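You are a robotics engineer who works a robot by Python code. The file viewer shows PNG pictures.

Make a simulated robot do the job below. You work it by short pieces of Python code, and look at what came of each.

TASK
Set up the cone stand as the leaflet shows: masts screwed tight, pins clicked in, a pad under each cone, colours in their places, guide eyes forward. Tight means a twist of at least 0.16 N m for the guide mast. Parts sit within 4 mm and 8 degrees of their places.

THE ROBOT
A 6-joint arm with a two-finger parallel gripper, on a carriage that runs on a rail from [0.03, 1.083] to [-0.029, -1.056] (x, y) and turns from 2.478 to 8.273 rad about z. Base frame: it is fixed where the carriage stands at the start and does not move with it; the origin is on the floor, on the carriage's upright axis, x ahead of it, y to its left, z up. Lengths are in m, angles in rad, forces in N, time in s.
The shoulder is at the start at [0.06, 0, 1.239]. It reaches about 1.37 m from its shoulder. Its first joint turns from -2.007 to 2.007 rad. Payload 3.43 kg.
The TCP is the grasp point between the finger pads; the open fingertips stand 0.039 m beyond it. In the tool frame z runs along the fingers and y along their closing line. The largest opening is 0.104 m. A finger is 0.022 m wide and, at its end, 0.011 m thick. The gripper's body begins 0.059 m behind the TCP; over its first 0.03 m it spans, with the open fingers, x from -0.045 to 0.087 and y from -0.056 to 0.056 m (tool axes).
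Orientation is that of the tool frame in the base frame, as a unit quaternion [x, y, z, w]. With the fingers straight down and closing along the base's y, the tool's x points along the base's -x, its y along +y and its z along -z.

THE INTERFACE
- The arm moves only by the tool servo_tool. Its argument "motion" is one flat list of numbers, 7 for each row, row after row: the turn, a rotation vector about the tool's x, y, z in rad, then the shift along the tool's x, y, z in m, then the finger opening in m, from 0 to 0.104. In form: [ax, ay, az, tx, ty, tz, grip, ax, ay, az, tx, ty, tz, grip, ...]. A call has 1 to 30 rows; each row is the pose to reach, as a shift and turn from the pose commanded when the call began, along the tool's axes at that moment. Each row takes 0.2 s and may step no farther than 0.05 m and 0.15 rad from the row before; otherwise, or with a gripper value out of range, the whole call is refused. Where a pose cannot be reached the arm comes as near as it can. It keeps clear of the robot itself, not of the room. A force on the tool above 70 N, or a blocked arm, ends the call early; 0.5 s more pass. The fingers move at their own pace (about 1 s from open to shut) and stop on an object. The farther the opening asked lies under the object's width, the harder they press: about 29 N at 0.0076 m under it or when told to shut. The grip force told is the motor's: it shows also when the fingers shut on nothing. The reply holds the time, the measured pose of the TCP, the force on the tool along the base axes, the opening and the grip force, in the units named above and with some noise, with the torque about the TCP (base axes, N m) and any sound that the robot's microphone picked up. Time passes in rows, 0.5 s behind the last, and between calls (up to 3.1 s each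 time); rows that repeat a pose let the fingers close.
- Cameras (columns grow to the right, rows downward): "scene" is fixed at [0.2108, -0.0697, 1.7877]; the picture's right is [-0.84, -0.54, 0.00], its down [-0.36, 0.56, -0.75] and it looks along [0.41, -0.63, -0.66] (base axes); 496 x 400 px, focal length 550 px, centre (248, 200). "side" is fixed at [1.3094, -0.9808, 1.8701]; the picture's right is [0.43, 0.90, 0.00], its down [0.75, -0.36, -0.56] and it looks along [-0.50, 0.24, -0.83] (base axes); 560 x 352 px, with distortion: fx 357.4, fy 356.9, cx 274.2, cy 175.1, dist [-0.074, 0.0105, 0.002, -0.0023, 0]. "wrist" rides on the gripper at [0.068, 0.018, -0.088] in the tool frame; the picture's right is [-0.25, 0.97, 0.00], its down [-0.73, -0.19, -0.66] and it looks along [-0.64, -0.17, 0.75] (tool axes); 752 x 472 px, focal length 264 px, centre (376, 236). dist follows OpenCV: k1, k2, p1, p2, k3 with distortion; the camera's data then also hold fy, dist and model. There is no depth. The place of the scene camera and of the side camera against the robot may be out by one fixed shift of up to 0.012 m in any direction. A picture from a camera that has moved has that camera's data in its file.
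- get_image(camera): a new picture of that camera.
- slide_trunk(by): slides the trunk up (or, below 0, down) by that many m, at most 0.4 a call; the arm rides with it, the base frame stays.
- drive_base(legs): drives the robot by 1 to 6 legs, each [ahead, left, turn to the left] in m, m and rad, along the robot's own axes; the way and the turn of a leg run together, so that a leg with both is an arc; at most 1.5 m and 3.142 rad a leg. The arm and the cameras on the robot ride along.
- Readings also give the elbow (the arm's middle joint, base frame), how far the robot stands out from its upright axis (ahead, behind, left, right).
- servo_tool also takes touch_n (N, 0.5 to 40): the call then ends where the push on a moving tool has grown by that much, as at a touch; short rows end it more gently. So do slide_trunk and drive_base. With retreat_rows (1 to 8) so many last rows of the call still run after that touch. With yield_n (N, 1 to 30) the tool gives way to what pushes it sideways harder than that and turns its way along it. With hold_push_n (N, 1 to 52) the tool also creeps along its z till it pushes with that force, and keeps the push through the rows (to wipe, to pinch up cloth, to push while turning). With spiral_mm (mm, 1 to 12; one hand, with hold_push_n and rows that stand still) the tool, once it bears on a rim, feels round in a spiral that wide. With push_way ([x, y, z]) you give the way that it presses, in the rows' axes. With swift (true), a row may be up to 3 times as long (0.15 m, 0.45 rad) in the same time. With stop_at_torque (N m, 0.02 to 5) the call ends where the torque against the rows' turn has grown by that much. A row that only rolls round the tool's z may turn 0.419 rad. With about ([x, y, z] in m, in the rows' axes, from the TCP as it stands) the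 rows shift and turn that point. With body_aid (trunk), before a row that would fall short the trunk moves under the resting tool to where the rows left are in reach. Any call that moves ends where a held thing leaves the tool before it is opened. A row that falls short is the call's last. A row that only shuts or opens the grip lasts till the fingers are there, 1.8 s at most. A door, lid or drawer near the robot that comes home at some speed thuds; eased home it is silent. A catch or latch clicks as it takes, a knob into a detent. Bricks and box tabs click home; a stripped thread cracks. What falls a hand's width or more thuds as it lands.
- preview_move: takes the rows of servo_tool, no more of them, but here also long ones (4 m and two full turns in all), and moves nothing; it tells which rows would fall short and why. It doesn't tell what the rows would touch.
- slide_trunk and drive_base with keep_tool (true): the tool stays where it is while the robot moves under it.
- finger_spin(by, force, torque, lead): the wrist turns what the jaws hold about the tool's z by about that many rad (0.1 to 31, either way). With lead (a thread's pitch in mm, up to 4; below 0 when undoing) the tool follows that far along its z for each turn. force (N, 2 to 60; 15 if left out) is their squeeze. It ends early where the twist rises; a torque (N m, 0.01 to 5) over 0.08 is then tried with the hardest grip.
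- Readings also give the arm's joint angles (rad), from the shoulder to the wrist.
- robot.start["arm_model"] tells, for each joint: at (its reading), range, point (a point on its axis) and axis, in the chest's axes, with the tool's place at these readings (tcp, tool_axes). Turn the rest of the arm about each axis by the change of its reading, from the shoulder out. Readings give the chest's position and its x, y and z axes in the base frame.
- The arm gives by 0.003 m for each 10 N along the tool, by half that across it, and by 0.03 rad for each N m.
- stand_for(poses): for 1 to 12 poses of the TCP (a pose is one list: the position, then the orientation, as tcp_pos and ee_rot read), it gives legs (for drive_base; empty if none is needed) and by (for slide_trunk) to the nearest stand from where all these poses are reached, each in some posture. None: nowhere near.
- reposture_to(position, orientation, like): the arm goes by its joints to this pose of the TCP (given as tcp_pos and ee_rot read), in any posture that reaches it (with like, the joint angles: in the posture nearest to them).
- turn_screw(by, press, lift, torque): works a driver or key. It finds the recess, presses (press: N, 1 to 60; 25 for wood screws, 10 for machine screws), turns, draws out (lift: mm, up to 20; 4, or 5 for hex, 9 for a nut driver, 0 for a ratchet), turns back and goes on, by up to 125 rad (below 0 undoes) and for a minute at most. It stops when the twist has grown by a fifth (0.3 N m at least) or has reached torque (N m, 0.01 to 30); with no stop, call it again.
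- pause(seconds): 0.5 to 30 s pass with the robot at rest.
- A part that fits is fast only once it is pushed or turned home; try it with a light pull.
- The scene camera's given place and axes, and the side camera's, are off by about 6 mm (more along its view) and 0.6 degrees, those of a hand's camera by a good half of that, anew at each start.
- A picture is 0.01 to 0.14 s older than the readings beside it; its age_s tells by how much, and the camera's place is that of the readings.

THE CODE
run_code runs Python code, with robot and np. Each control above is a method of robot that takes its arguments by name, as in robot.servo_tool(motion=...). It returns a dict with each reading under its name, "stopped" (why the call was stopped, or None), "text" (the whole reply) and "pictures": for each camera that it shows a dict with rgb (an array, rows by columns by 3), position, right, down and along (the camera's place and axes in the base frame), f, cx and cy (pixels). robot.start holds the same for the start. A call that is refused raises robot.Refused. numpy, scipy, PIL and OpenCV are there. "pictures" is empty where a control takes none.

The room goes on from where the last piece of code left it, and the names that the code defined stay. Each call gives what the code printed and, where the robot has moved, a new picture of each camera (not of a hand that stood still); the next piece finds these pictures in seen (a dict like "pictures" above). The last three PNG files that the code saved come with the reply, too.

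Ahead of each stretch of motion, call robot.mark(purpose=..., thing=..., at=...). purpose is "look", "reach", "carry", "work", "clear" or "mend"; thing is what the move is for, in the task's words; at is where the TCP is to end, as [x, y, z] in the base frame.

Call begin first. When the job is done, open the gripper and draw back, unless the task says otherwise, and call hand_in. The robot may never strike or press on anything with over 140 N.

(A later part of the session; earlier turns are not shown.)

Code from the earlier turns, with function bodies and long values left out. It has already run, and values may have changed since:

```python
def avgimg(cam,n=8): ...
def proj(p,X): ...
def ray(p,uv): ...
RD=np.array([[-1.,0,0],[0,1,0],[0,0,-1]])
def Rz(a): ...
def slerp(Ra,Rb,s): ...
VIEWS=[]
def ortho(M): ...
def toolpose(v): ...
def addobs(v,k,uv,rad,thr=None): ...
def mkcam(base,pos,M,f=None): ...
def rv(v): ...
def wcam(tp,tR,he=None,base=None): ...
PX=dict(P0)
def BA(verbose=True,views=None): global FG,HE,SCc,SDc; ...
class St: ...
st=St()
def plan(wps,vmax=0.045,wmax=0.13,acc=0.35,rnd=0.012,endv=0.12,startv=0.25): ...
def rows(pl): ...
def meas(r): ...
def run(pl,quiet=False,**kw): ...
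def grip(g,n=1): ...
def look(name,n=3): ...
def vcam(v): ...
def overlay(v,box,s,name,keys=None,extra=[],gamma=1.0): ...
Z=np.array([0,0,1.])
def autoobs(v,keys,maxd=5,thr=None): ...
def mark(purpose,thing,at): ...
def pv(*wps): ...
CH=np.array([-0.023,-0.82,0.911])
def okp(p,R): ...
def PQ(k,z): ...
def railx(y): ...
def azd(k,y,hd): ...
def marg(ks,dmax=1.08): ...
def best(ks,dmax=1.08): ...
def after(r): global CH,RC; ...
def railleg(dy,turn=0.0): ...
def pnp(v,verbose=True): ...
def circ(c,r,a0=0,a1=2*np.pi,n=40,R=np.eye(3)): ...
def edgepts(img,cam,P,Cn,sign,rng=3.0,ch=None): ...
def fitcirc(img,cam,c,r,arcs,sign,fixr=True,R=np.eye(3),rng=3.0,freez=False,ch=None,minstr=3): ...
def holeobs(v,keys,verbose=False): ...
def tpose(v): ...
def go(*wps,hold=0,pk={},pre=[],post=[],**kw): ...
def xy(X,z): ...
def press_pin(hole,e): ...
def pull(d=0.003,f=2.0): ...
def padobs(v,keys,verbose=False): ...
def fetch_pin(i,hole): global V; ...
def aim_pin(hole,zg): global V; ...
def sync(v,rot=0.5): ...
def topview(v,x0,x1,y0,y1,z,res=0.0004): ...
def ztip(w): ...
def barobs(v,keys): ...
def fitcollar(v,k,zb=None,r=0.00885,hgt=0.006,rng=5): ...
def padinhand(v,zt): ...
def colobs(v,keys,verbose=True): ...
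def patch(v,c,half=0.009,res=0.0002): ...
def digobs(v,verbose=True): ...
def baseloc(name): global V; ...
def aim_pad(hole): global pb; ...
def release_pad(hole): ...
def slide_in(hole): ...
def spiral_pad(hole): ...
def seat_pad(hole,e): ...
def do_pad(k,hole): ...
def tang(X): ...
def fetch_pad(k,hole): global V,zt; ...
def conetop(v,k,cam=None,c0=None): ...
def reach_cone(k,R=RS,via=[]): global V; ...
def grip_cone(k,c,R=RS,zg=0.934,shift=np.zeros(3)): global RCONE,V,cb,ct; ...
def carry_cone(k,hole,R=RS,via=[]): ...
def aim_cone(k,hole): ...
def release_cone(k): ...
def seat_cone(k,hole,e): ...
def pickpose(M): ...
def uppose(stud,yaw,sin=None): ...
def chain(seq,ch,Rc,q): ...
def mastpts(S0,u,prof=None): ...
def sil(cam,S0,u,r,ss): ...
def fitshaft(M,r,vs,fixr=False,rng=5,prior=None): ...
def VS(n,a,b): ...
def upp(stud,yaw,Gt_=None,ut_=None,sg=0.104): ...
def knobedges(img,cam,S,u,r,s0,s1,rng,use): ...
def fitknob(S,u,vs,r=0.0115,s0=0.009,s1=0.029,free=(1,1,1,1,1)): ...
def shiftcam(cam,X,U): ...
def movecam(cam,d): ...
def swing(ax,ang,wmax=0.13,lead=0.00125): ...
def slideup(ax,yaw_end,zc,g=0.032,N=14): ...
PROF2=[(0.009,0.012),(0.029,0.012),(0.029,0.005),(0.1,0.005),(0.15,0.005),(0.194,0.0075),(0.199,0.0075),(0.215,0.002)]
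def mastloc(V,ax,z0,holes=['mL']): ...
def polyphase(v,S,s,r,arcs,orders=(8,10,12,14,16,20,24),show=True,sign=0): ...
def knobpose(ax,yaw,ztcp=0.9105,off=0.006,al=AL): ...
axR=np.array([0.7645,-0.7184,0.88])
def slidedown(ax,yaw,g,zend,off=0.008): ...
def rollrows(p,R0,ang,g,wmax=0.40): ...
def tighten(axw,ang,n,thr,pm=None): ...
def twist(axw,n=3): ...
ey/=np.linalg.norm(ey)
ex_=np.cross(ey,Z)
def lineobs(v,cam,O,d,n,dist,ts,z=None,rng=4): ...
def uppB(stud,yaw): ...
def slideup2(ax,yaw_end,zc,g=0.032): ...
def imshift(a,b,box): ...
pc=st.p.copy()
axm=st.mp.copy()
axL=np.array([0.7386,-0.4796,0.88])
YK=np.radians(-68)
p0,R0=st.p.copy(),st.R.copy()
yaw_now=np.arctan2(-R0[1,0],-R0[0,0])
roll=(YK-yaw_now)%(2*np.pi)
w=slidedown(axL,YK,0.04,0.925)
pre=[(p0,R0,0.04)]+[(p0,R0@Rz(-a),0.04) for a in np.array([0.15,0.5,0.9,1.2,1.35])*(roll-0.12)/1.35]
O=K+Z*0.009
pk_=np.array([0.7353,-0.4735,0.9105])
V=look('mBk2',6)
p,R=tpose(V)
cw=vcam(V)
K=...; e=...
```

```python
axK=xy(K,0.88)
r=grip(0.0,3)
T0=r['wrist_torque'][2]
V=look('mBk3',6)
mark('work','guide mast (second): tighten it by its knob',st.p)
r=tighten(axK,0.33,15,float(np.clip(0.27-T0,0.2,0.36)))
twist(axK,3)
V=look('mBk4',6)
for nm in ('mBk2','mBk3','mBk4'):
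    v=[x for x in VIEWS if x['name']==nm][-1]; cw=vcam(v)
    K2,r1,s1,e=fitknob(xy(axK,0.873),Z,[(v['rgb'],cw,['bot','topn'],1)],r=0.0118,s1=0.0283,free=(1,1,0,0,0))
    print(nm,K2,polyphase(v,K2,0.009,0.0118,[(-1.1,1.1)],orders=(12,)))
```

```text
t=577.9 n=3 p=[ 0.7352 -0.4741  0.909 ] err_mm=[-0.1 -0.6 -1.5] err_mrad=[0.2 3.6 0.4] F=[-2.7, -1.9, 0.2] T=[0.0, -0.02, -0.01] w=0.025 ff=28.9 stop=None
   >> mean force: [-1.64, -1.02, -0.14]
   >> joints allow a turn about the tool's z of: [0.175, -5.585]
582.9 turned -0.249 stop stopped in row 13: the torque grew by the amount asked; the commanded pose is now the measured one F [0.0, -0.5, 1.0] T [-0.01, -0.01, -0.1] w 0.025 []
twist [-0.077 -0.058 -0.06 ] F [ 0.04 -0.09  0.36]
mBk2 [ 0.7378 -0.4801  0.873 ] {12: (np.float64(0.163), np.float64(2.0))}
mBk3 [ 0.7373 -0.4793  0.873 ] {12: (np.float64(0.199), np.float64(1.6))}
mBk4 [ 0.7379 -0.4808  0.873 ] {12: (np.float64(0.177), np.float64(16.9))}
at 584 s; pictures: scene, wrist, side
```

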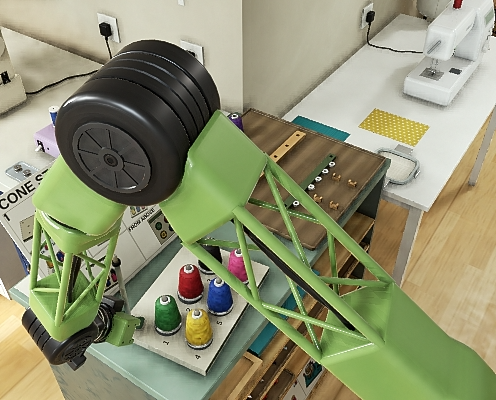

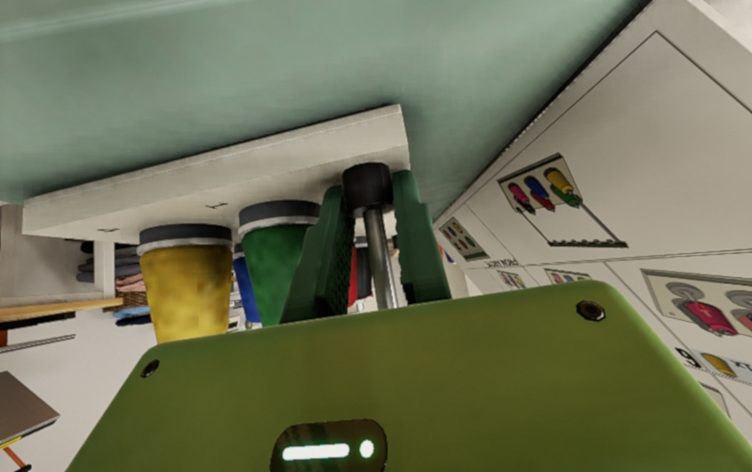

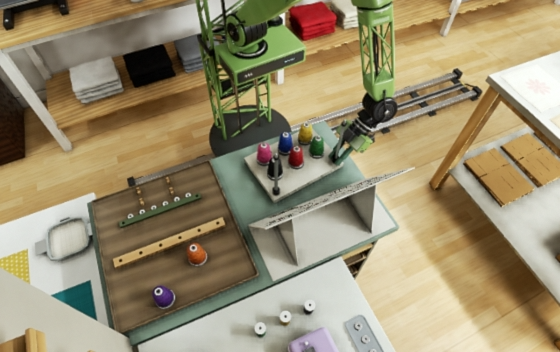

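```python
p0,R0=st.p.copy(),st.R.copy(); yaw_now=np.arctan2(R0[1,2],R0[0,2]); hdir=np.array([np.cos(yaw_now),np.sin(yaw_now),0])
dth=-0.49; c0=xy(CH,0)
p3=np.array([0.665,-0.44,1.07]); R3=Rz(np.radians(-70))@RD
w=[(p0-hdir*0.03+Z*0.025,R0,0.04),(p0-hdir*0.06+Z*0.07+np.array([-0.01,0,0]),R0,0.045),(p3,R3,0.056)]
pl=plan(w,vmax=0.04,wmax=0.13,rnd=0.008,endv=0.3)
for p,R,g in pl:
    d=R.T@Z; o=R.T@(xy(axL,p[2])-p); print(p.round(3),'mast in tool at palm',(o+d*((-0.059-o[2])/d[2])).round(3),'tip',(R.T@(xy(axL,1.087)-p)).round(3),'cam z',(p+R@np.array([0.087,0,-0.059])).round(3))
print(c0+Rz(dth)@(p3-c0))
print(robot.preview_move(motion=rows(pl))['text'])
```

```text
[ 0.735 -0.461  0.92 ] mast in tool at palm [-0.076  0.001 -0.059] tip [-0.124  0.001 -0.114] cam z [ 0.721 -0.358  0.907]
[ 0.731 -0.44   0.941] mast in tool at palm [-0.104  0.002 -0.059] tip [-0.126  0.002 -0.084] cam z [ 0.717 -0.337  0.928]
[ 0.721 -0.42   0.972] mast in tool at palm [-0.133  0.009 -0.059] tip [-0.122  0.009 -0.046] cam z [ 0.707 -0.316  0.96 ]
[ 0.711 -0.418  0.993] mast in tool at palm [-0.12   0.016 -0.059] tip [-0.107  0.016 -0.04 ] cam z [ 0.693 -0.315  0.992]
[ 0.702 -0.423  1.009] mast in tool at palm [-0.103  0.023 -0.059] tip [-0.093  0.023 -0.04 ] cam z [ 0.681 -0.32   1.02 ]
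[ 0.692 -0.427  1.024] mast in tool at palm [-0.089  0.031 -0.059] tip [-0.081  0.031 -0.037] cam z [ 0.668 -0.328  1.048]
[ 0.683 -0.431  1.039] mast in tool at palm [-0.078  0.039 -0.059] tip [-0.071  0.039 -0.032] cam z [ 0.657 -0.336  1.076]
[ 0.675 -0.435  1.053] mast in tool at palm [-0.07   0.046 -0.059] tip [-0.066  0.047 -0.026] cam z [ 0.647 -0.346  1.1  ]
[ 0.669 -0.438  1.064] mast in tool at palm [-0.065  0.052 -0.059] tip [-0.063  0.052 -0.021] cam z [ 0.64  -0.353  1.118]
[ 0.665 -0.44   1.07 ] mast in tool at palm [-0.062  0.056 -0.059] tip [-0.062  0.056 -0.017] cam z [ 0.635 -0.358  1.129]
[ 0.6174 -0.7678  1.07  ]
every row is in reach
at 584 s; pictures: scene, wrist, side
```

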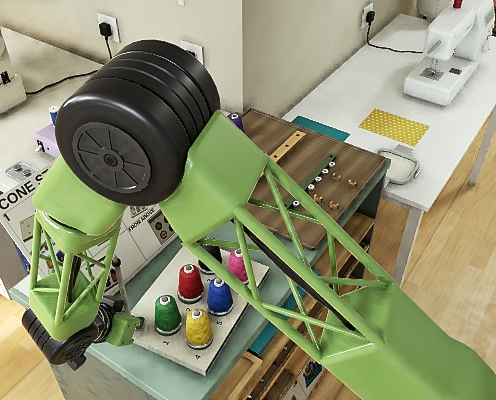

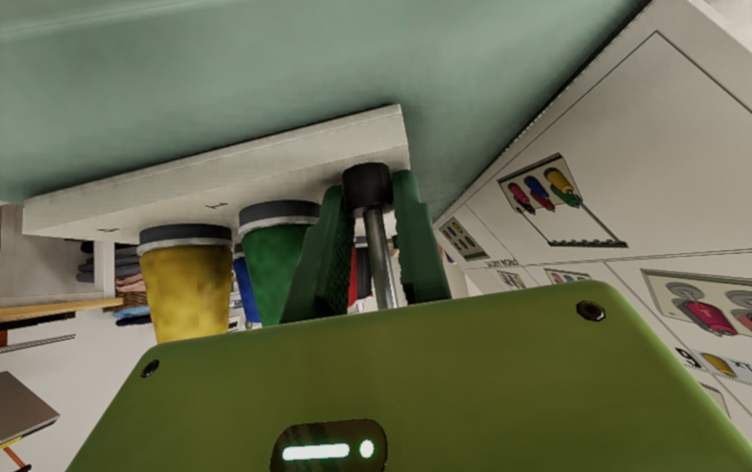

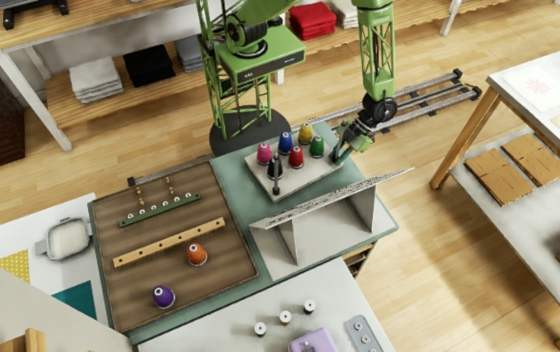

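```python
p3=np.array([0.645,-0.44,1.07])
w=[(p0-hdir*0.03+Z*0.025,R0,0.04),(p0-hdir*0.06+Z*0.07+np.array([-0.01,0,0]),R0,0.04),(p3,R3,0.045)]
mark('clear','guide mast (second)',p3)
r=go(*w,pre=[(p0,R0,0.04)],pk=dict(vmax=0.04,wmax=0.13,rnd=0.008,endv=0.3))
assert not r['stopped']
bc=(PX['barA']+PX['barB'])/2
mark('reach','guide bar',bc+Z*0.018)
r=robot.drive_base(legs=[[0,0,dth]]); st.R=after(r)
V=look('bar0',5)
```

```text
t=587.5 n=11 p=[ 0.6468 -0.4396  1.0686] err_mm=[ 1.8  0.4 -1.4] err_mrad=[-2.7  2.   5.3] F=[-0.5, 0.3, 0.0] T=[0.0, -0.02, -0.01] w=0.0443 ff=0.1 stop=None
   >> joints allow a turn about the tool's z of: [1.571, -4.363]
t: 589.3
tcp_pos: [0.6047, -0.7509, 1.0686]
ee_rot: [0.749, 0.663, -0.003, 0.0]
contact_force: [-0.7, -0.2, 0.4]
wrist_torque: [-0.01, 0.01, 0.03]
width: 0.0443
finger_force: 0.1
joint angles: [-0.045, 0.38, 0.0, 2.14, -0.003, 0.625, 1.33]
elbow: [0.3187, -0.6421, 1.6293]
trunk travel left (down, up): [-0.622, 0.368]
robot x, y, heading: [-0.0148, -0.5091, -0.415]
stands out: [0.725, 0.807, 1.741, 0.77]
chest position: [-0.0144, -0.5087, 1.0066]
chest axes: [[0.9165, -0.3999, 0.0], [0.3999, 0.9165, 0.0], [0.0, 0.0, 1.0]]
at 589 s; pictures: scene, wrist, side
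```

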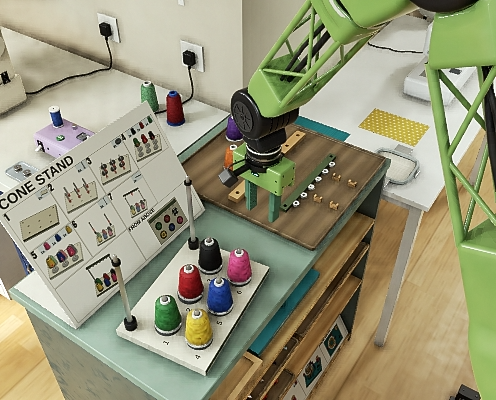

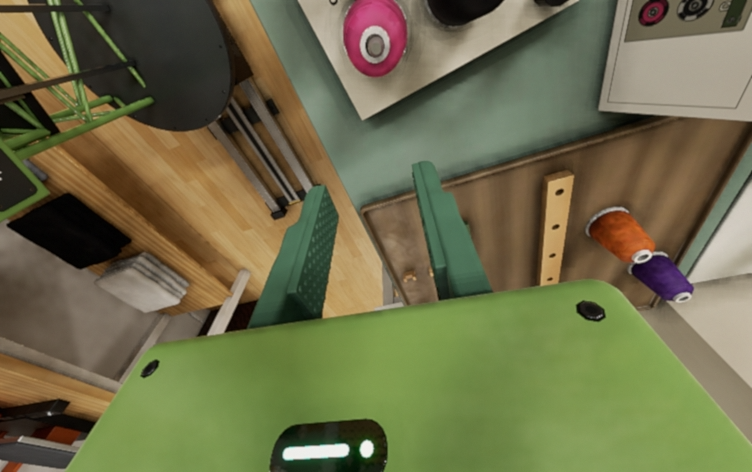

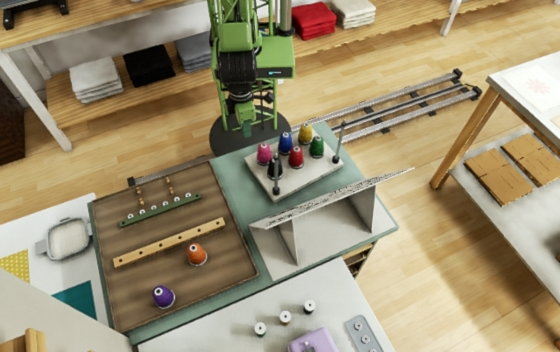

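```python
scR=avgimg('scene',12); sdR=avgimg('side',12)
ub=(PX['barA']-PX['barB']); Lb=np.linalg.norm(ub); ub/=Lb; nb=np.cross(ub,Z); print(PX['barA'],PX['barB'],Lb,ub,nb)
v=[x for x in VIEWS if x['name']=='mB0'][-1]; overlay(v,(230,140,430,330),6,'a.png',gamma=0.7)
v=[x for x in VIEWS if x['name']=='mBg'][-1]
eyes=[bc+ub*0.037*(i-2.5)-nb*0.017 for i in range(6)]
overlay(v,(460,0,660,300),4,'b.png',extra=[x for e_ in eyes for x in circ(e_,0.008,n=16)],gamma=0.7)
c3=dict(SCc); c3['rgb']=scR['rgb']; overlay(c3,(90,160,220,345),6,'c.png',extra=list(mastpts(xy(axR,0.8712),Z,PROF2))+list(mastpts(xy(axL,0.8712),Z,PROF2)))
```

```text
[ 0.6609 -0.9535  0.8742] [ 0.654  -1.1936  0.8741] 0.24025135390205346 [0.0288 0.9996 0.0001] [ 0.9996 -0.0288  0.    ]
at 589 s; pictures: a.png, b.png, c.png
```

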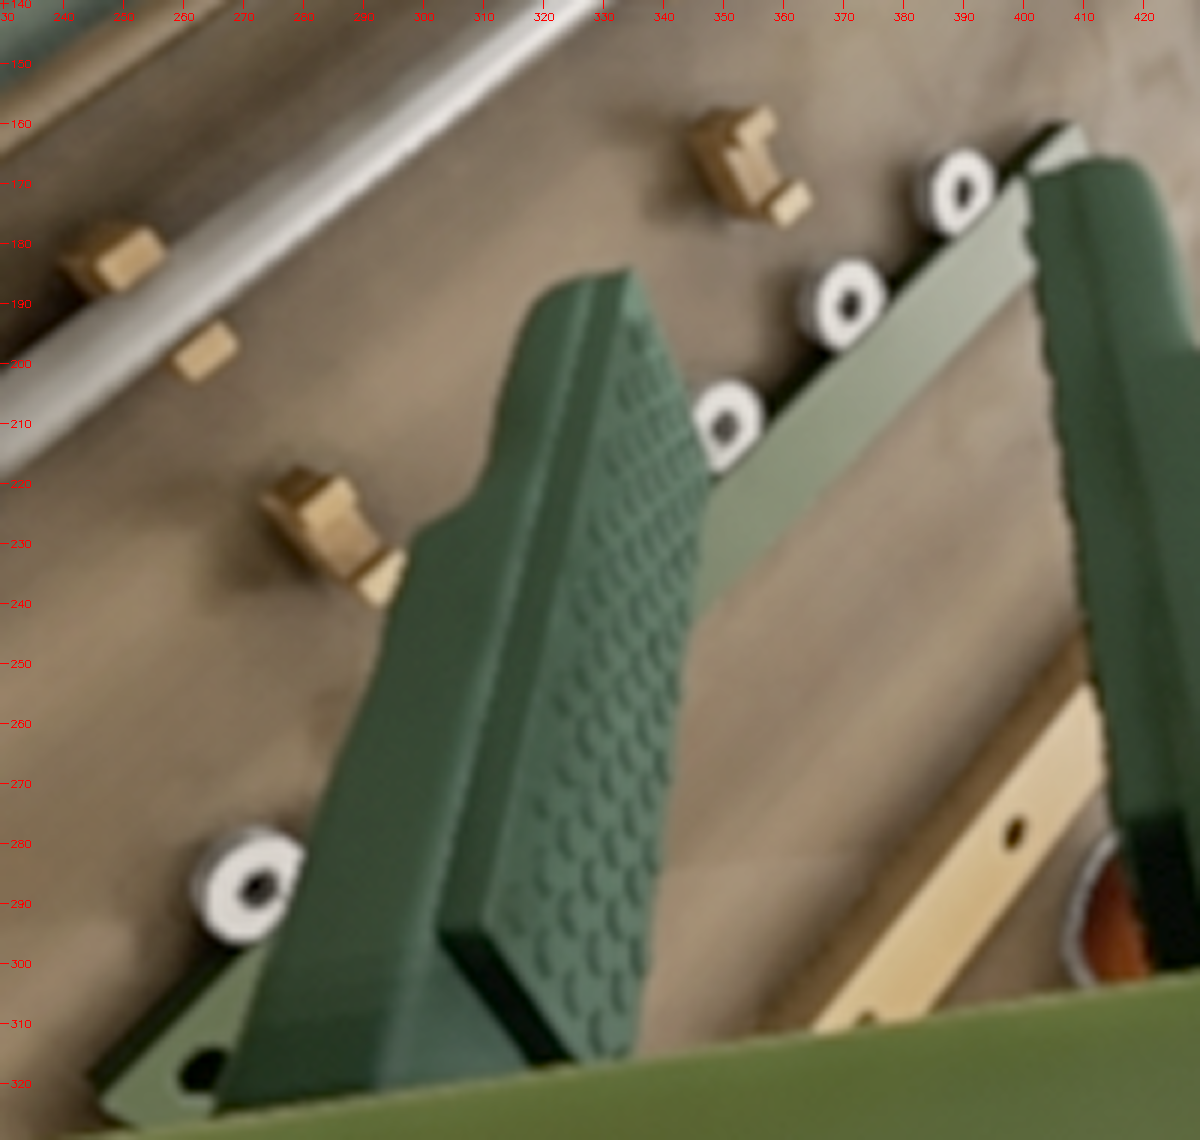

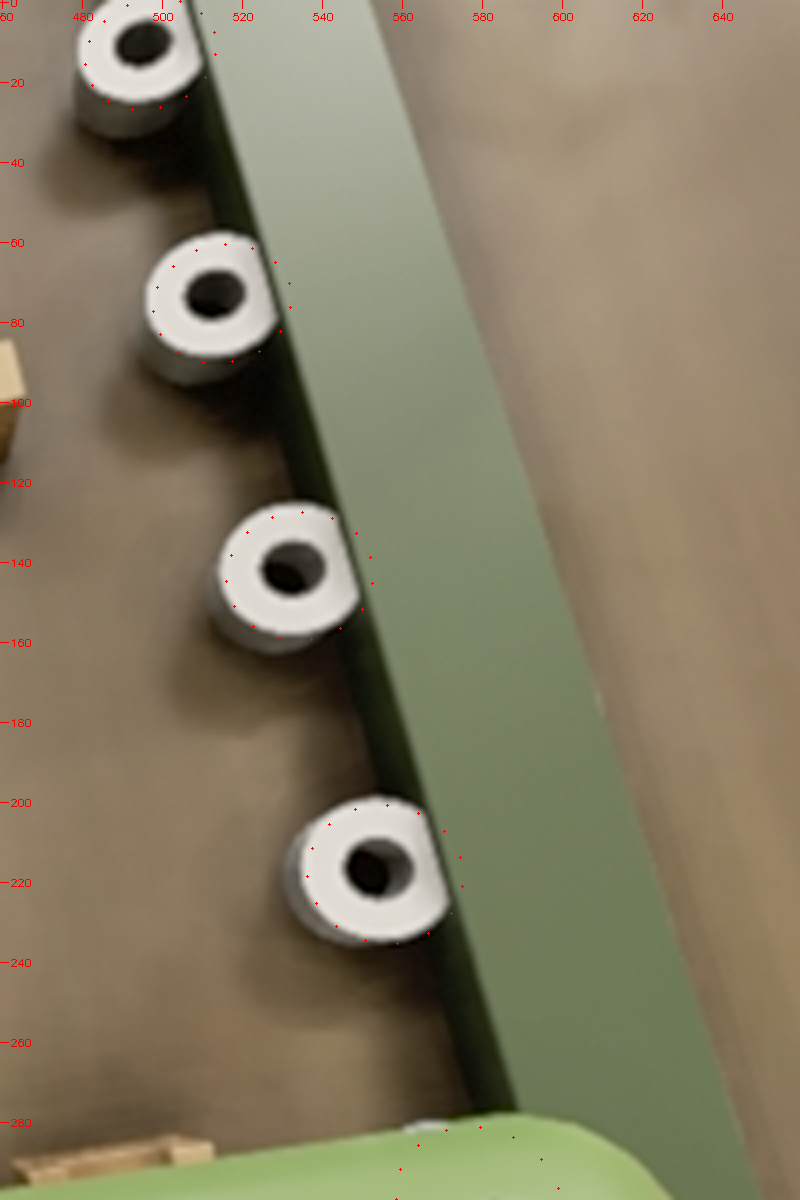

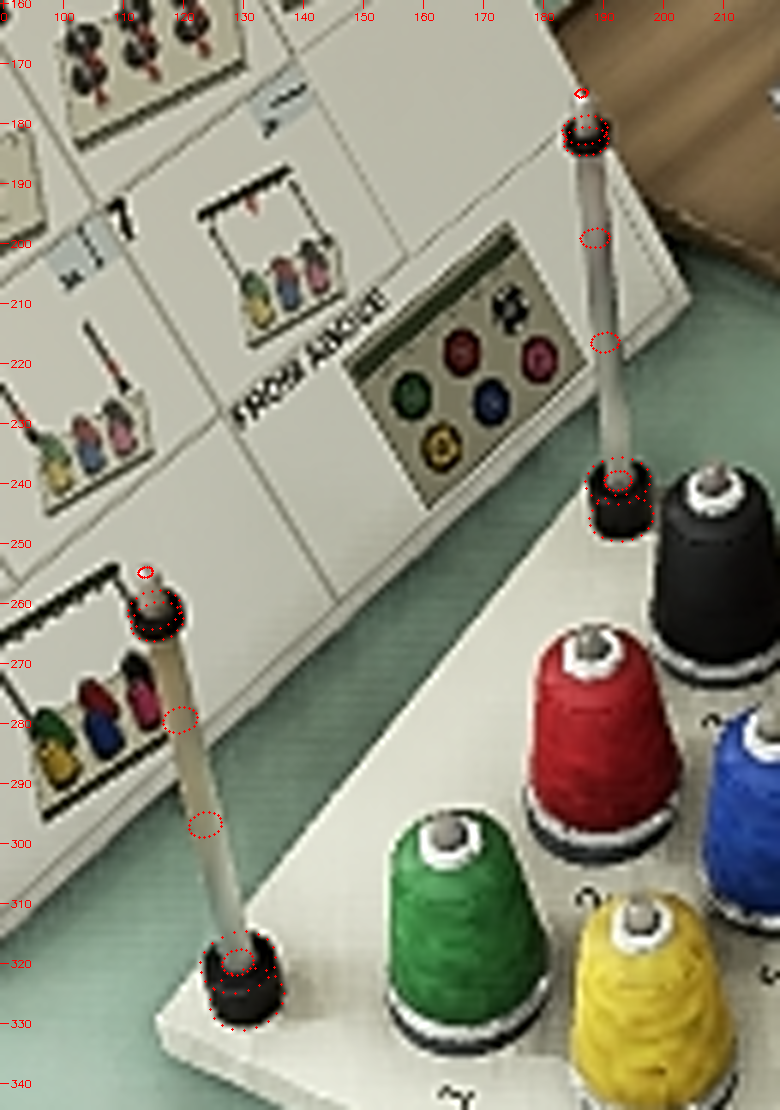

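```python
yawb=np.arctan2(-ub[1],-ub[0]); Rb=Rz(yawb)@RD; print(np.degrees(yawb))
pg=xy(bc+0.0185*ub-0.0075*nb,0.8935)
mark('reach','guide bar',pg)
r=go((np.array([0.64,-0.98,0.99]),Rb,0.046),(pg+Z*0.03,Rb,0.046),pk=dict(vmax=0.045,wmax=0.13,rnd=0.02,startv=0.35),hold=1)
V=look('bar1',6); cw=vcam(V); p,R=tpose(V)
Eo=[]
for i,e_ in enumerate(eyes):
    e0=xy(e_,0.8732); U=proj(cw,e0)[0]
    if not(20<U[1]<290): continue
    c_,r_,e,n=fitcirc(V['rgb'],cw,e0,0.0035,[(0,6.03)],+1,fixr=False,rng=4,minstr=12); print(i,U.round(0),((c_-e0)*1000).round(1),round(r_,4),round(e,2),n)
overlay(V,(280,0,480,330),4,'a.png',extra=[x for e_ in eyes for x in circ(xy(e_,0.8732),0.008,n=16)]+[bc+ub*t+nb*s for t in np.linspace(-0.132,0.132,40) for s in (-0.01,0.01)],gamma=0.7)
```

```text
-91.64981332513233
t=592.0 n=11 p=[ 0.6485 -1.0549  0.9216] err_mm=[-2.  -0.1 -1.9] err_mrad=[-0.   0.5 -0.7] F=[0.5, 0.9, 1.2] T=[-0.01, -0.01, -0.01] w=0.0451 ff=0.1 stop=None
   >> joints allow a turn about the tool's z of: [2.094, -3.84]
0 [397. 288.] [ 0.3 -2.   0. ] 0.0034 0.07 24
1 [388. 259.] [ 0.4 -1.2  0. ] 0.0034 0.11 24
2 [376. 223.] [ 0.5 -0.6  0. ] 0.0035 0.16 24
3 [360. 176.] [0.4 0.  0. ] 0.0036 0.12 24
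4 [339. 112.] [0.3 0.8 0. ] 0.0036 0.2 24
5 [309.  21.] [0.4 1.7 0. ] 0.0037 0.14 24
at 592 s; pictures: scene, wrist, side, a.png
```

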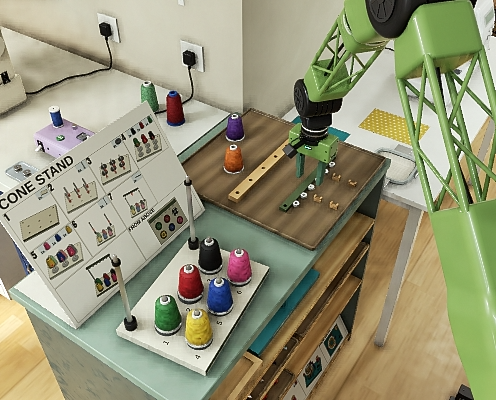

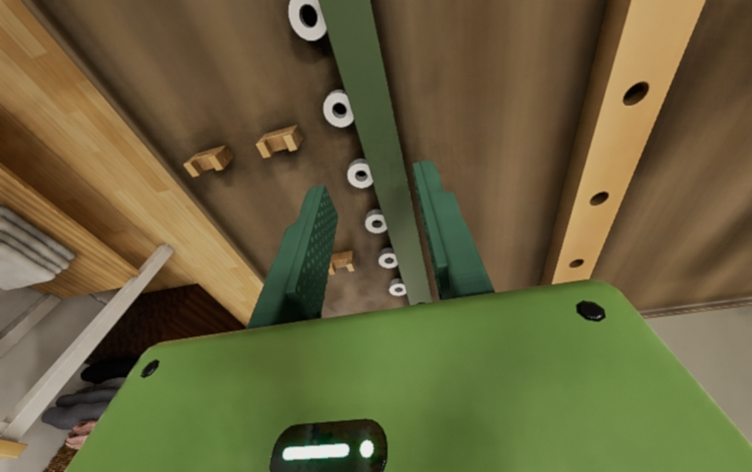

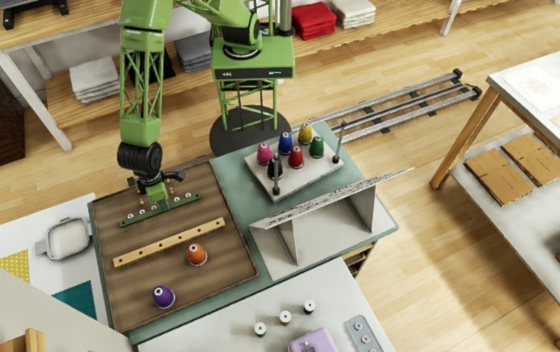

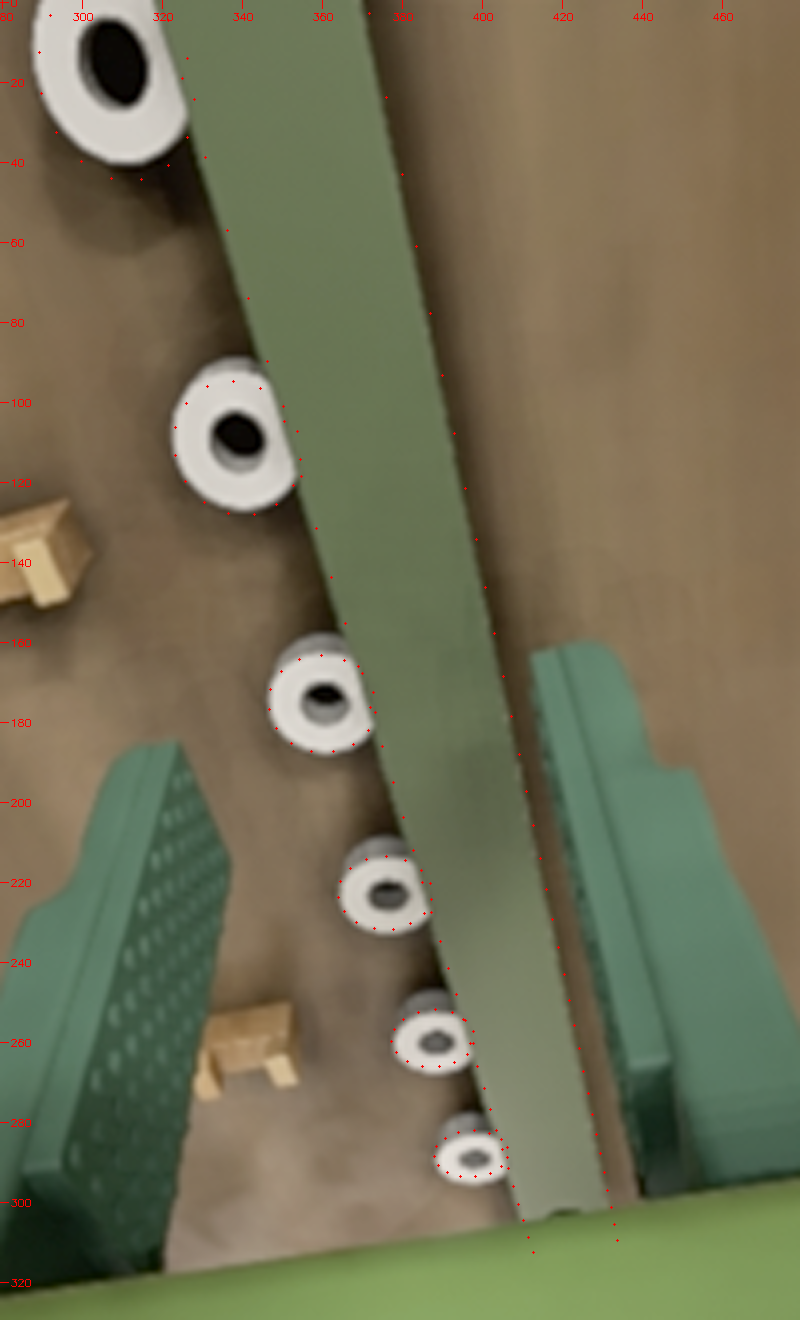

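```python
pt=pg+np.array([0.0012,0,0.0013])
r=go((pt,Rb,0.046),pk=dict(vmax=0.009,startv=0.6,endv=0.25),touch_n=4)
print((st.mp-pg)*1000)
V=look('bar2',5)
def eyeobs(V,E,verbose=True):
    cw=vcam(V); out={}
    for i,e0 in enumerate(E):
        U=proj(cw,e0)[0]
        if not(15<U[1]<300) or (e0-cw['position'])@cw['along']<0.03: continue
        c_,r_,e,n=fitcirc(V['rgb'],cw,e0,0.0035,[(0,6.03)],+1,fixr=False,rng=5,minstr=12)
        if verbose: print(i,U.round(0),((c_-e0)*1000).round(1),round(r_,4),round(e,2),n)
        if n>=22 and e<0.4 and abs(r_-0.0035)<0.0004: out[i]=c_
    return out
EY=[xy(bc+ub*0.0377*(i-2.5)-nb*0.0166,0.8732) for i in range(6)]
eyeobs(V,EY)
```

```text
t=593.6 n=5 p=[ 0.651  -1.0522  0.8948] err_mm=[-0.6  2.7 -0. ] err_mrad=[ 0.1 -0.4 -1. ] F=[0.1, 1.2, 1.3] T=[0.03, -0.04, -0.03] w=0.0451 ff=0.1 stop=None
   >> joints allow a turn about the tool's z of: [2.094, -3.84]
[0.5666 2.6899 1.2925]
1 [387. 291.] [0.5 0.2 0. ] 0.0035 0.1 24
2 [374. 255.] [0.5 0.2 0. ] 0.0035 0.07 24
3 [355. 206.] [0.5 0.1 0. ] 0.0037 0.16 24
4 [329. 136.] [0.5 0.1 0. ] 0.0037 0.09 24
5 [290.  31.] [0.5 0.3 0. ] 0.0038 0.17 24
at 594 s; pictures: scene, wrist, side
```

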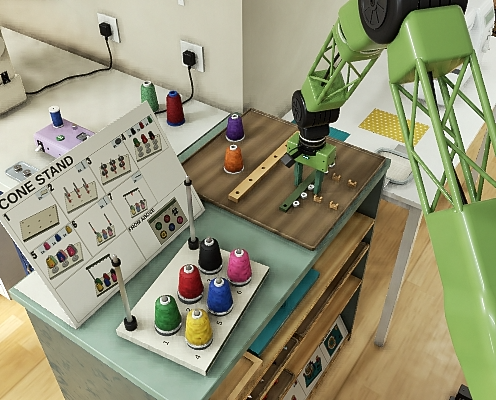

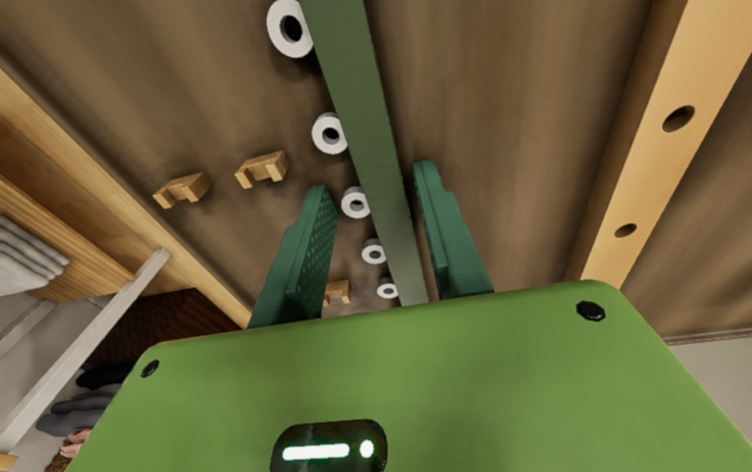

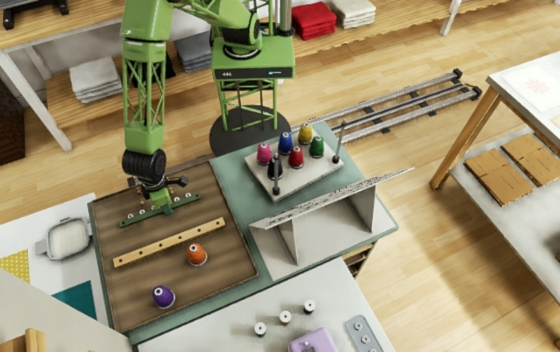

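```python
p1=st.p-Z*0.001
r=run([(p1,st.R,0.044),(p1,st.R,0.0),(p1,st.R,0.0)])
V=look('bar3',6); p,R=tpose(V); Eo=eyeobs(V,EY)
overlay(V,(260,0,480,330),4,'a.png',gamma=0.7)
```

```text
t=594.6 n=3 p=[ 0.6508 -1.0527  0.8932] err_mm=[-0.9  2.1 -0.6] err_mrad=[-0.  -0.1 -1.1] F=[-0.3, 0.3, -0.1] T=[-0.08, 0.01, -0.02] w=0.0338 ff=29.0 stop=None
   >> mean force: [0.14, 0.29, 0.27]
   >> joints allow a turn about the tool's z of: [2.094, -3.84]
1 [388. 292.] [ 0.4 -0.   0. ] 0.0035 0.07 24
2 [374. 256.] [ 0.4 -0.1  0. ] 0.0035 0.13 24
3 [355. 207.] [ 0.4 -0.3  0. ] 0.0037 0.16 24
4 [329. 136.] [ 0.4 -0.3  0. ] 0.0037 0.08 24
5 [288.  29.] [ 0.5 -0.2  0. ] 0.0038 0.2 24
at 595 s; pictures: scene, wrist, side, a.png
```

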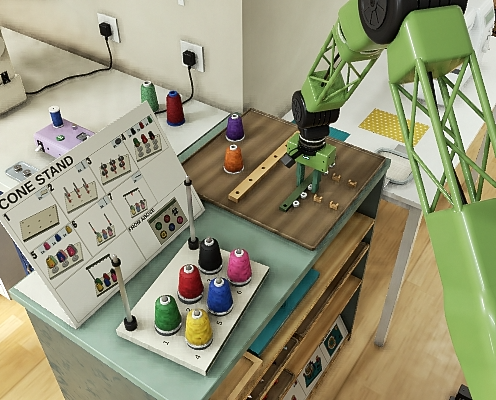

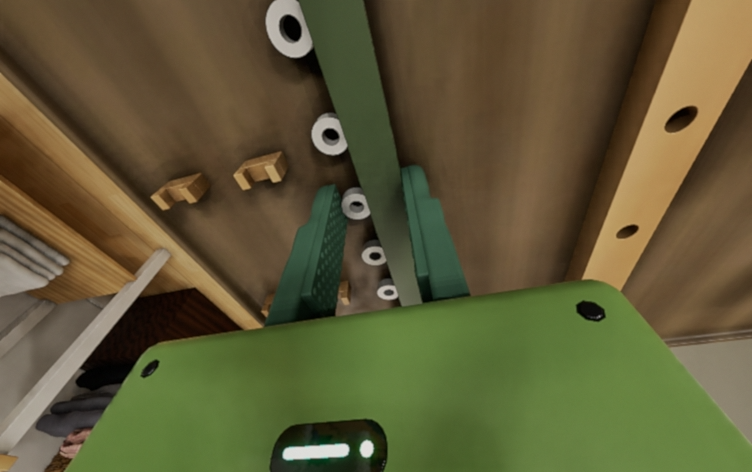

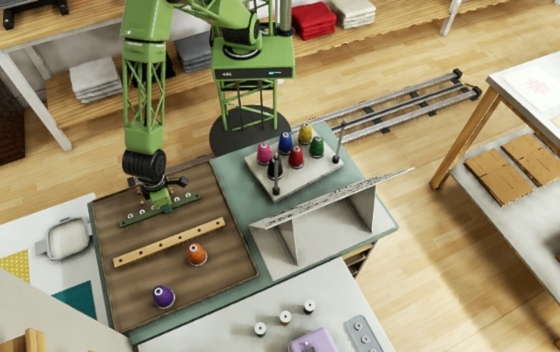

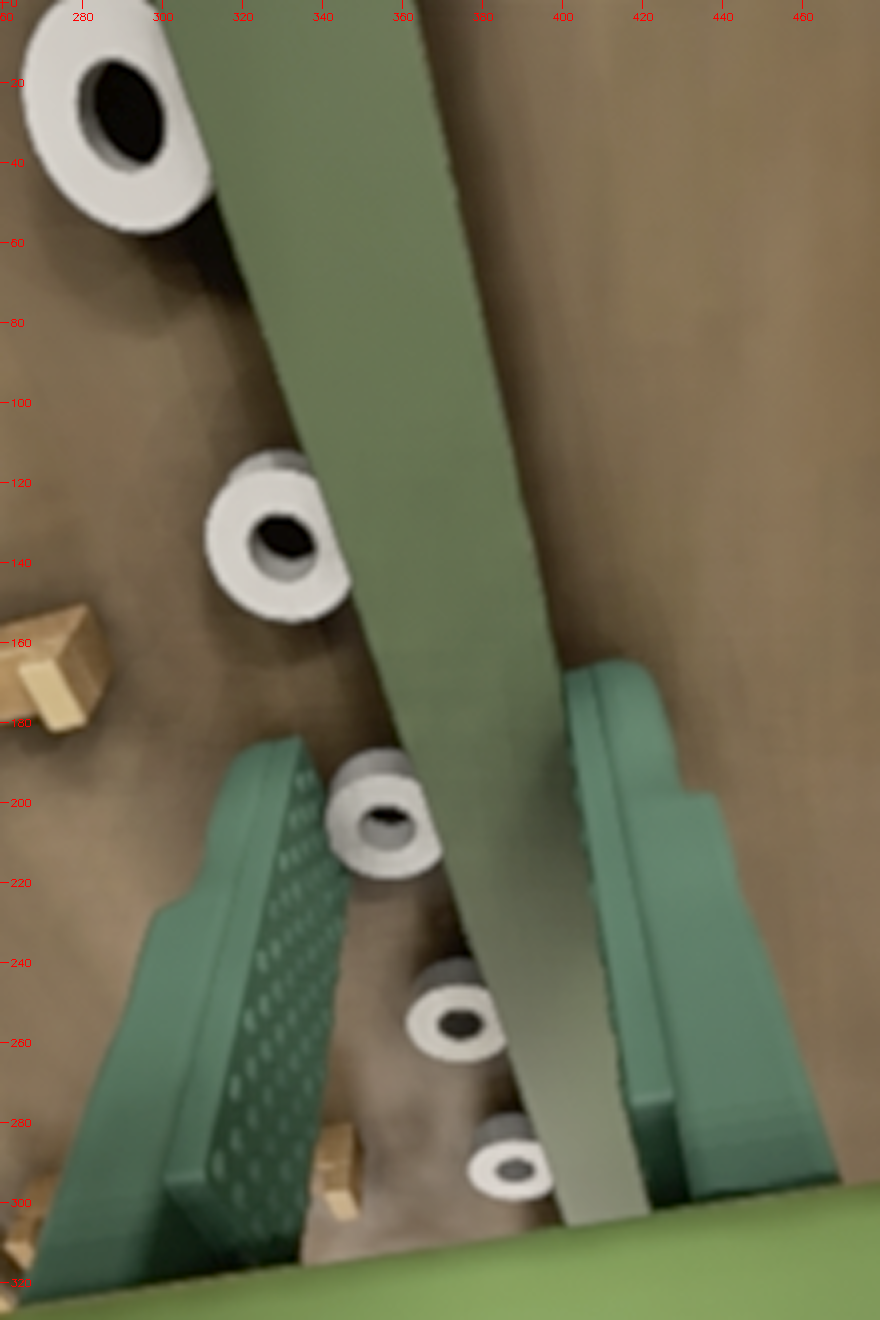

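```python
dl=np.array([-0.0003,-0.0002,0])
hA=R.T@(PX['barA']+dl-p); hB=R.T@(PX['barB']+dl-p); print(hA,hB)
EYt=[R.T@(e_+np.array([0.0004,-0.0002,0])-p) for e_ in EY]
TL=np.array([0.7384,-0.4797,1.0862]); TR=np.array([0.7642,-0.7184,1.0862]); TH=0.0097
def barpose(ztop,off=np.zeros(3),dyaw=0.0):
    d=TL-TR; ya=np.arctan2(d[1],d[0])+dyaw; d0=R_grip@(hA-hB); R=Rz(ya-np.arctan2(d0[1],d0[0]))@R_grip
    return xy((TL+TR)/2,ztop)+off-R@((hA+hB)/2),R
R_grip=R.copy()
ph,Rh=barpose(1.0862+0.008+TH); print(ph)
p0,R0=st.p.copy(),st.R.copy()
mark('carry','guide bar onto the mast tips',ph-Z*0.024)
r=go((p0+Z*0.04,R0,0),(np.array([0.685,-0.89,1.14]),slerp(R0,Rh,0.4),0),(xy(ph,1.145)+np.array([-0.003,-0.02,0]),Rh,0),(ph,Rh,0),pk=dict(vmax=0.04,wmax=0.1,rnd=0.012,acc=0.25),hold=1)
V=look('bar4',6); p,R=tpose(V)
Eo=eyeobs(V,[p+R@e_ for e_ in EYt])
print('holes',p+R@hA,p+R@hB,'tips',TL,TR)
sc=avgimg('scene',10); sd=avgimg('side',10)
c3=dict(SCc); c3['rgb']=sc['rgb']; hs=[x for h in (hA,hB) for x in circ(p+R@h,0.0045,n=12)]
overlay(c3,(90,150,220,280),8,'c.png',extra=hs)
c4=dict(SDc); c4['rgb']=sd['rgb']; overlay(c4,(255,100,365,180),10,'b.png',extra=hs)
```

```text
[0.0993 0.0069 0.019 ] [-0.141   0.0071  0.0191]
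[ 0.7421 -0.5791  1.1229]
t=599.5 n=20 p=[ 0.7417 -0.5784  1.1233] err_mm=[-0.4  0.7  0.3] err_mrad=[ 1.6  5.9 -4.6] F=[0.0, 0.1, -0.7] T=[-0.01, 0.01, 0.0] w=0.0338 ff=29.0 stop=None
   >> joints allow a turn about the tool's z of: [1.571, -4.363]
1 [388. 292.] [-0.  0.  0.] 0.0037 0.08 24
2 [375. 256.] [-0.1 -0.1  0. ] 0.0035 0.58 24
3 [356. 207.] [ 0.  -0.1  0. ] 0.0038 0.08 19
4 [330. 137.] [ 0. -0.  0.] 0.0038 0.1 24
5 [290.  29.] [0.1 0.  0. ] 0.0038 0.16 24
holes [ 0.7383 -0.4789  1.1044] [ 0.763  -0.7178  1.1039] tips [ 0.7384 -0.4797  1.0862] [ 0.7642 -0.7184  1.0862]
at 599 s; pictures: scene, wrist, side, c.png, b.png
```

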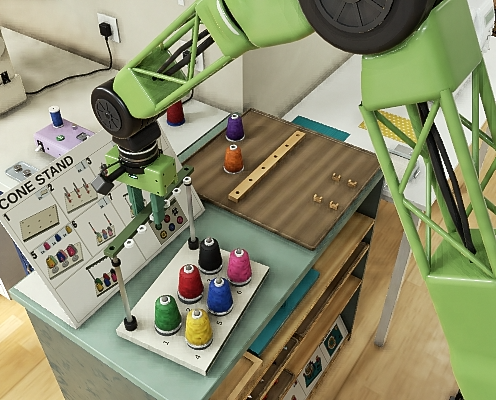

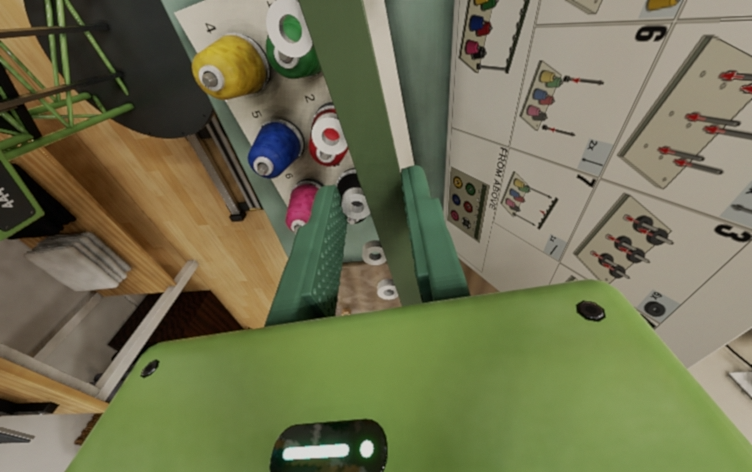

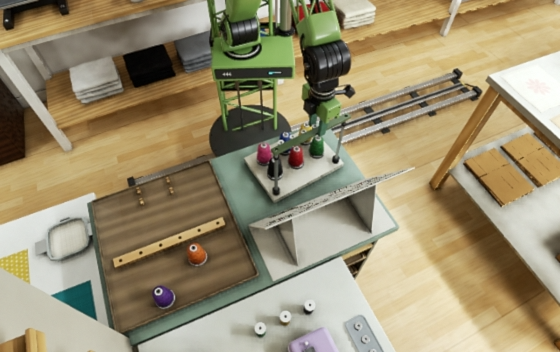

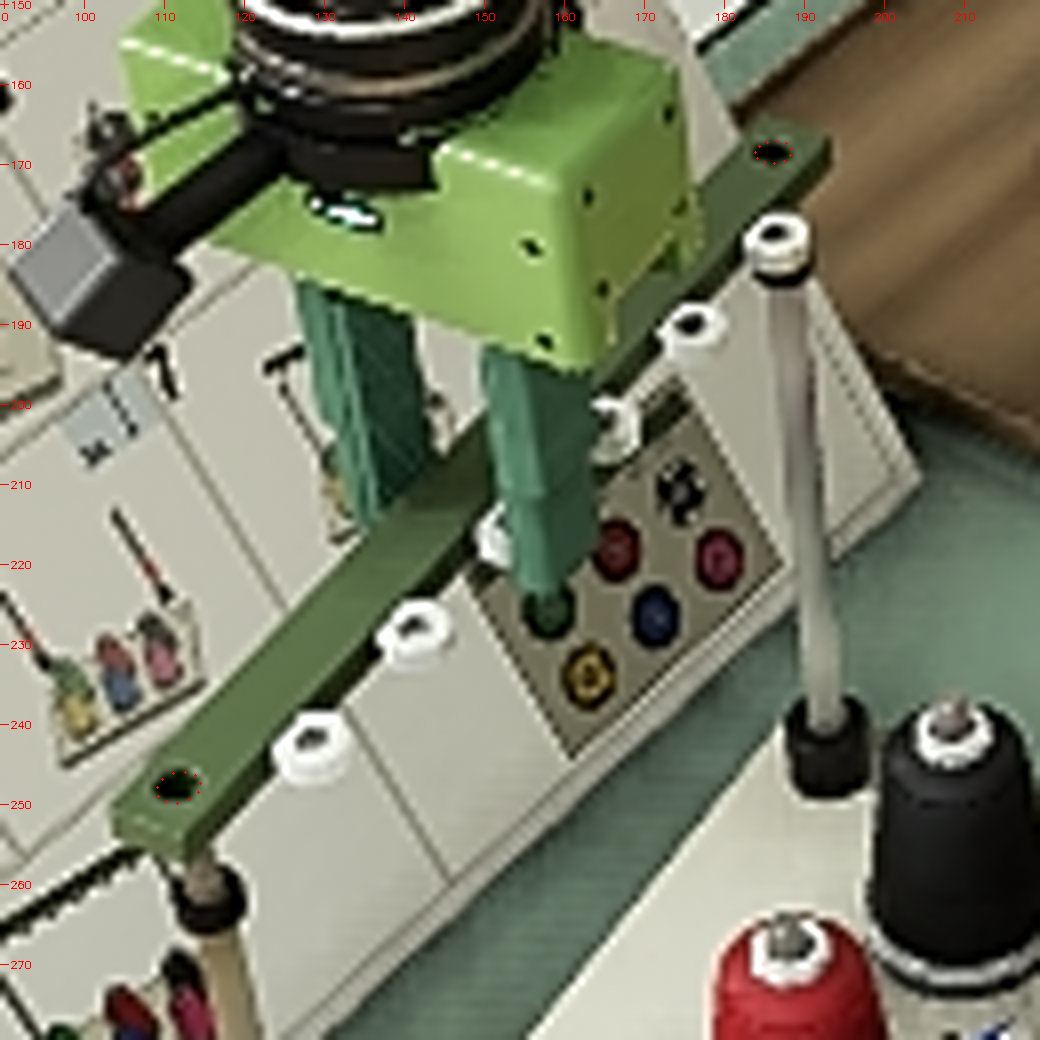

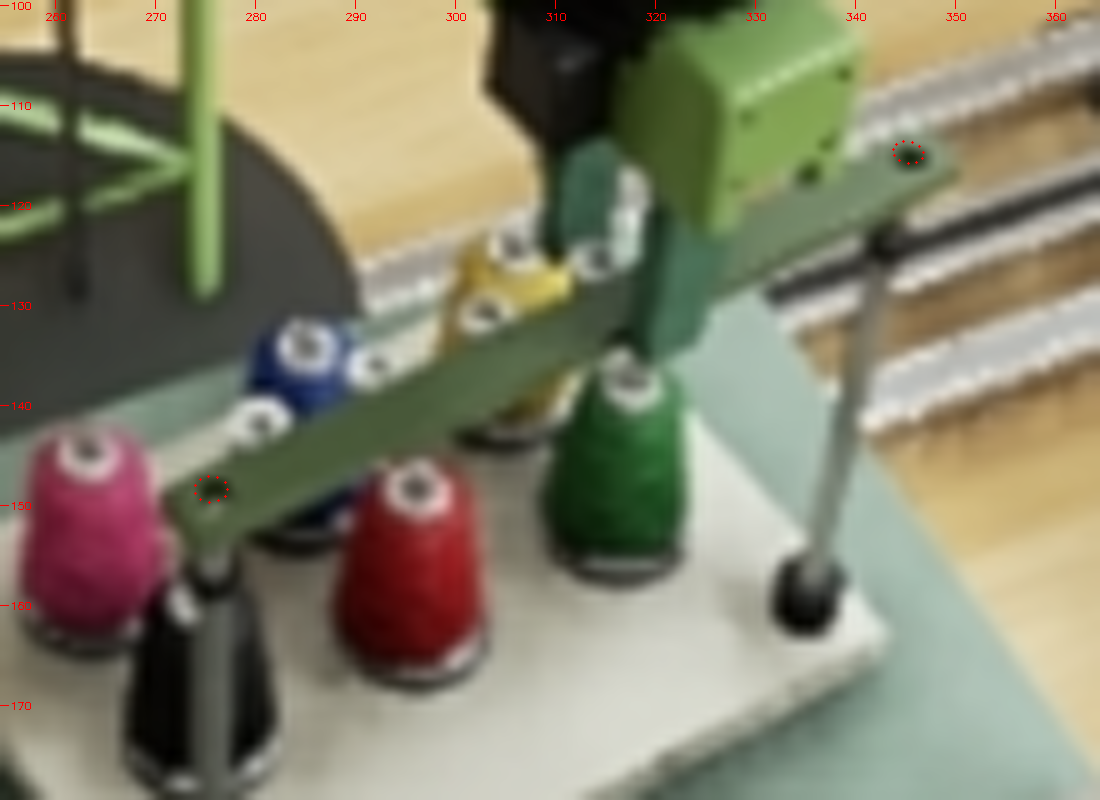

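```python
def tri2(cams,Us):
    A=np.zeros((3,3)); b=np.zeros(3)
    for cam,U in zip(cams,Us):
        d=ray(cam,U); M=np.eye(3)-np.outer(d,d); w=cam['f']**2/ (np.linalg.norm(cam['position']-TL))**2; A+=M*w; b+=w*M@cam['position']
    return np.linalg.solve(A,b)
for nm,h,T in (('L',hA,TL),('R',hB,TR)):
    H=p+R@h; Us=[]; Uc=[]
    for im,imr,cam in ((sc,scR,SCc),(sd,sdR,SDc)):
        c_,r_,e,n=fitcirc(im['rgb'],cam,H,0.0045,[(0,6.03)],+1,fixr=False,rng=1.5,minstr=3); Us.append(proj(cam,c_)[0])
        C,r1,s1,e2=fitknob(xy(T,0.8712),Z,[(imr['rgb'],cam,['bot','sl','sr','topf1','topf2'],1)],r=0.0078,s0=0.194,s1=0.199,free=(1,1,0,1,0)); Uc.append(proj(cam,C+Z*0.1965)[0])
        print(nm,'hole',c_.round(4),round(r_,4),round(e,2),'collar',C.round(4),round(r1,4),round(e2,2),'diff mm',((c_-C)[:2]*1000).round(1))
    a,b=tri2((SCc,SDc),Us),tri2((SCc,SDc),Uc); print('  triangulated',a,b,((a-b)*1000).round(1))
```

```text
L hole [ 0.7392 -0.4789  1.1044] 0.0045 0.15 collar [ 0.7381 -0.4799  0.8712] 0.0077 0.07 diff mm [1. 1.]
L hole [ 0.7407 -0.4793  1.1044] 0.0044 0.1 collar [ 0.7401 -0.4771  0.8712] 0.0099 0.31 diff mm [ 0.6 -2.2]
  triangulated [ 0.7399 -0.4792  1.1037] [ 0.7386 -0.4792  1.0678] [ 1.2 -0.  35.9]
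R hole [ 0.7633 -0.7172  1.1039] 0.0042 0.19 collar [ 0.764  -0.7187  0.8712] 0.0078 0.1 diff mm [-0.6  1.5]
R hole [ 0.7624 -0.7175  1.1039] 0.0044 0.41 collar [ 0.764  -0.7202  0.8712] 0.0068 0.16 diff mm [-1.6  2.8]
  triangulated [ 0.763  -0.7172  1.1041] [ 0.7643 -0.7194  1.0671] [-1.2  2.3 37. ]
at 599 s; pictures: none, as the robot has not moved
```

```python
cen=st.p+st.R@((hA+hB)/2); Rn=Rz(0.005)@st.R; pn=cen+np.array([0,-0.0004,0])-Rn@((hA+hB)/2)
zs=[0.003,0.006]+list(np.arange(0.008,0.0271,0.0015))
r=run([(pn-Z*z,Rn,0) for z in zs],touch_n=3)
V=look('bar5',6); p,R=tpose(V); Eo=eyeobs(V,[p+R@e_ for e_ in EYt])
print('holes',p+R@hA,p+R@hB)
sc=avgimg('scene',10); c3=dict(SCc); c3['rgb']=sc['rgb']; hs=[x for h in (hA,hB) for x in circ(p+R@h,0.0045,n=12)]
overlay(c3,(90,150,220,280),8,'c.png',extra=hs)
```

```text
t=603.1 n=15 p=[ 0.7413 -0.5782  1.0989] err_mm=[-0.8  1.3  1.9] err_mrad=[-1.5  0.2 -1.2] F=[0.4, -0.9, -0.2] T=[0.11, -0.01, -0.02] w=0.0338 ff=29.0 stop=stopped in row 15: the force on the tool changed by as much as was asked; the commanded pose now lies on the row's line, as far along as the tool got
   >> joints allow a turn about the tool's z of: [1.571, -4.363]
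   >> stopped in row 15: the force on the tool changed by as much as was asked; the commanded pose now lies on the row's line, as far along as the tool got
1 [388. 292.] [-0.   0.2  0. ] 0.0037 0.1 24
2 [375. 256.] [-0.1 -0.1  0. ] 0.0035 0.57 24
3 [356. 207.] [-0.  -0.1  0. ] 0.0037 0.14 19
4 [330. 137.] [ 0.  -0.1  0. ] 0.0038 0.13 24
5 [290.  29.] [0.1 0.  0. ] 0.0038 0.2 24
holes [ 0.7371 -0.4788  1.0797] [ 0.7639 -0.7176  1.08  ]
at 603 s; pictures: scene, wrist, side, c.png
```

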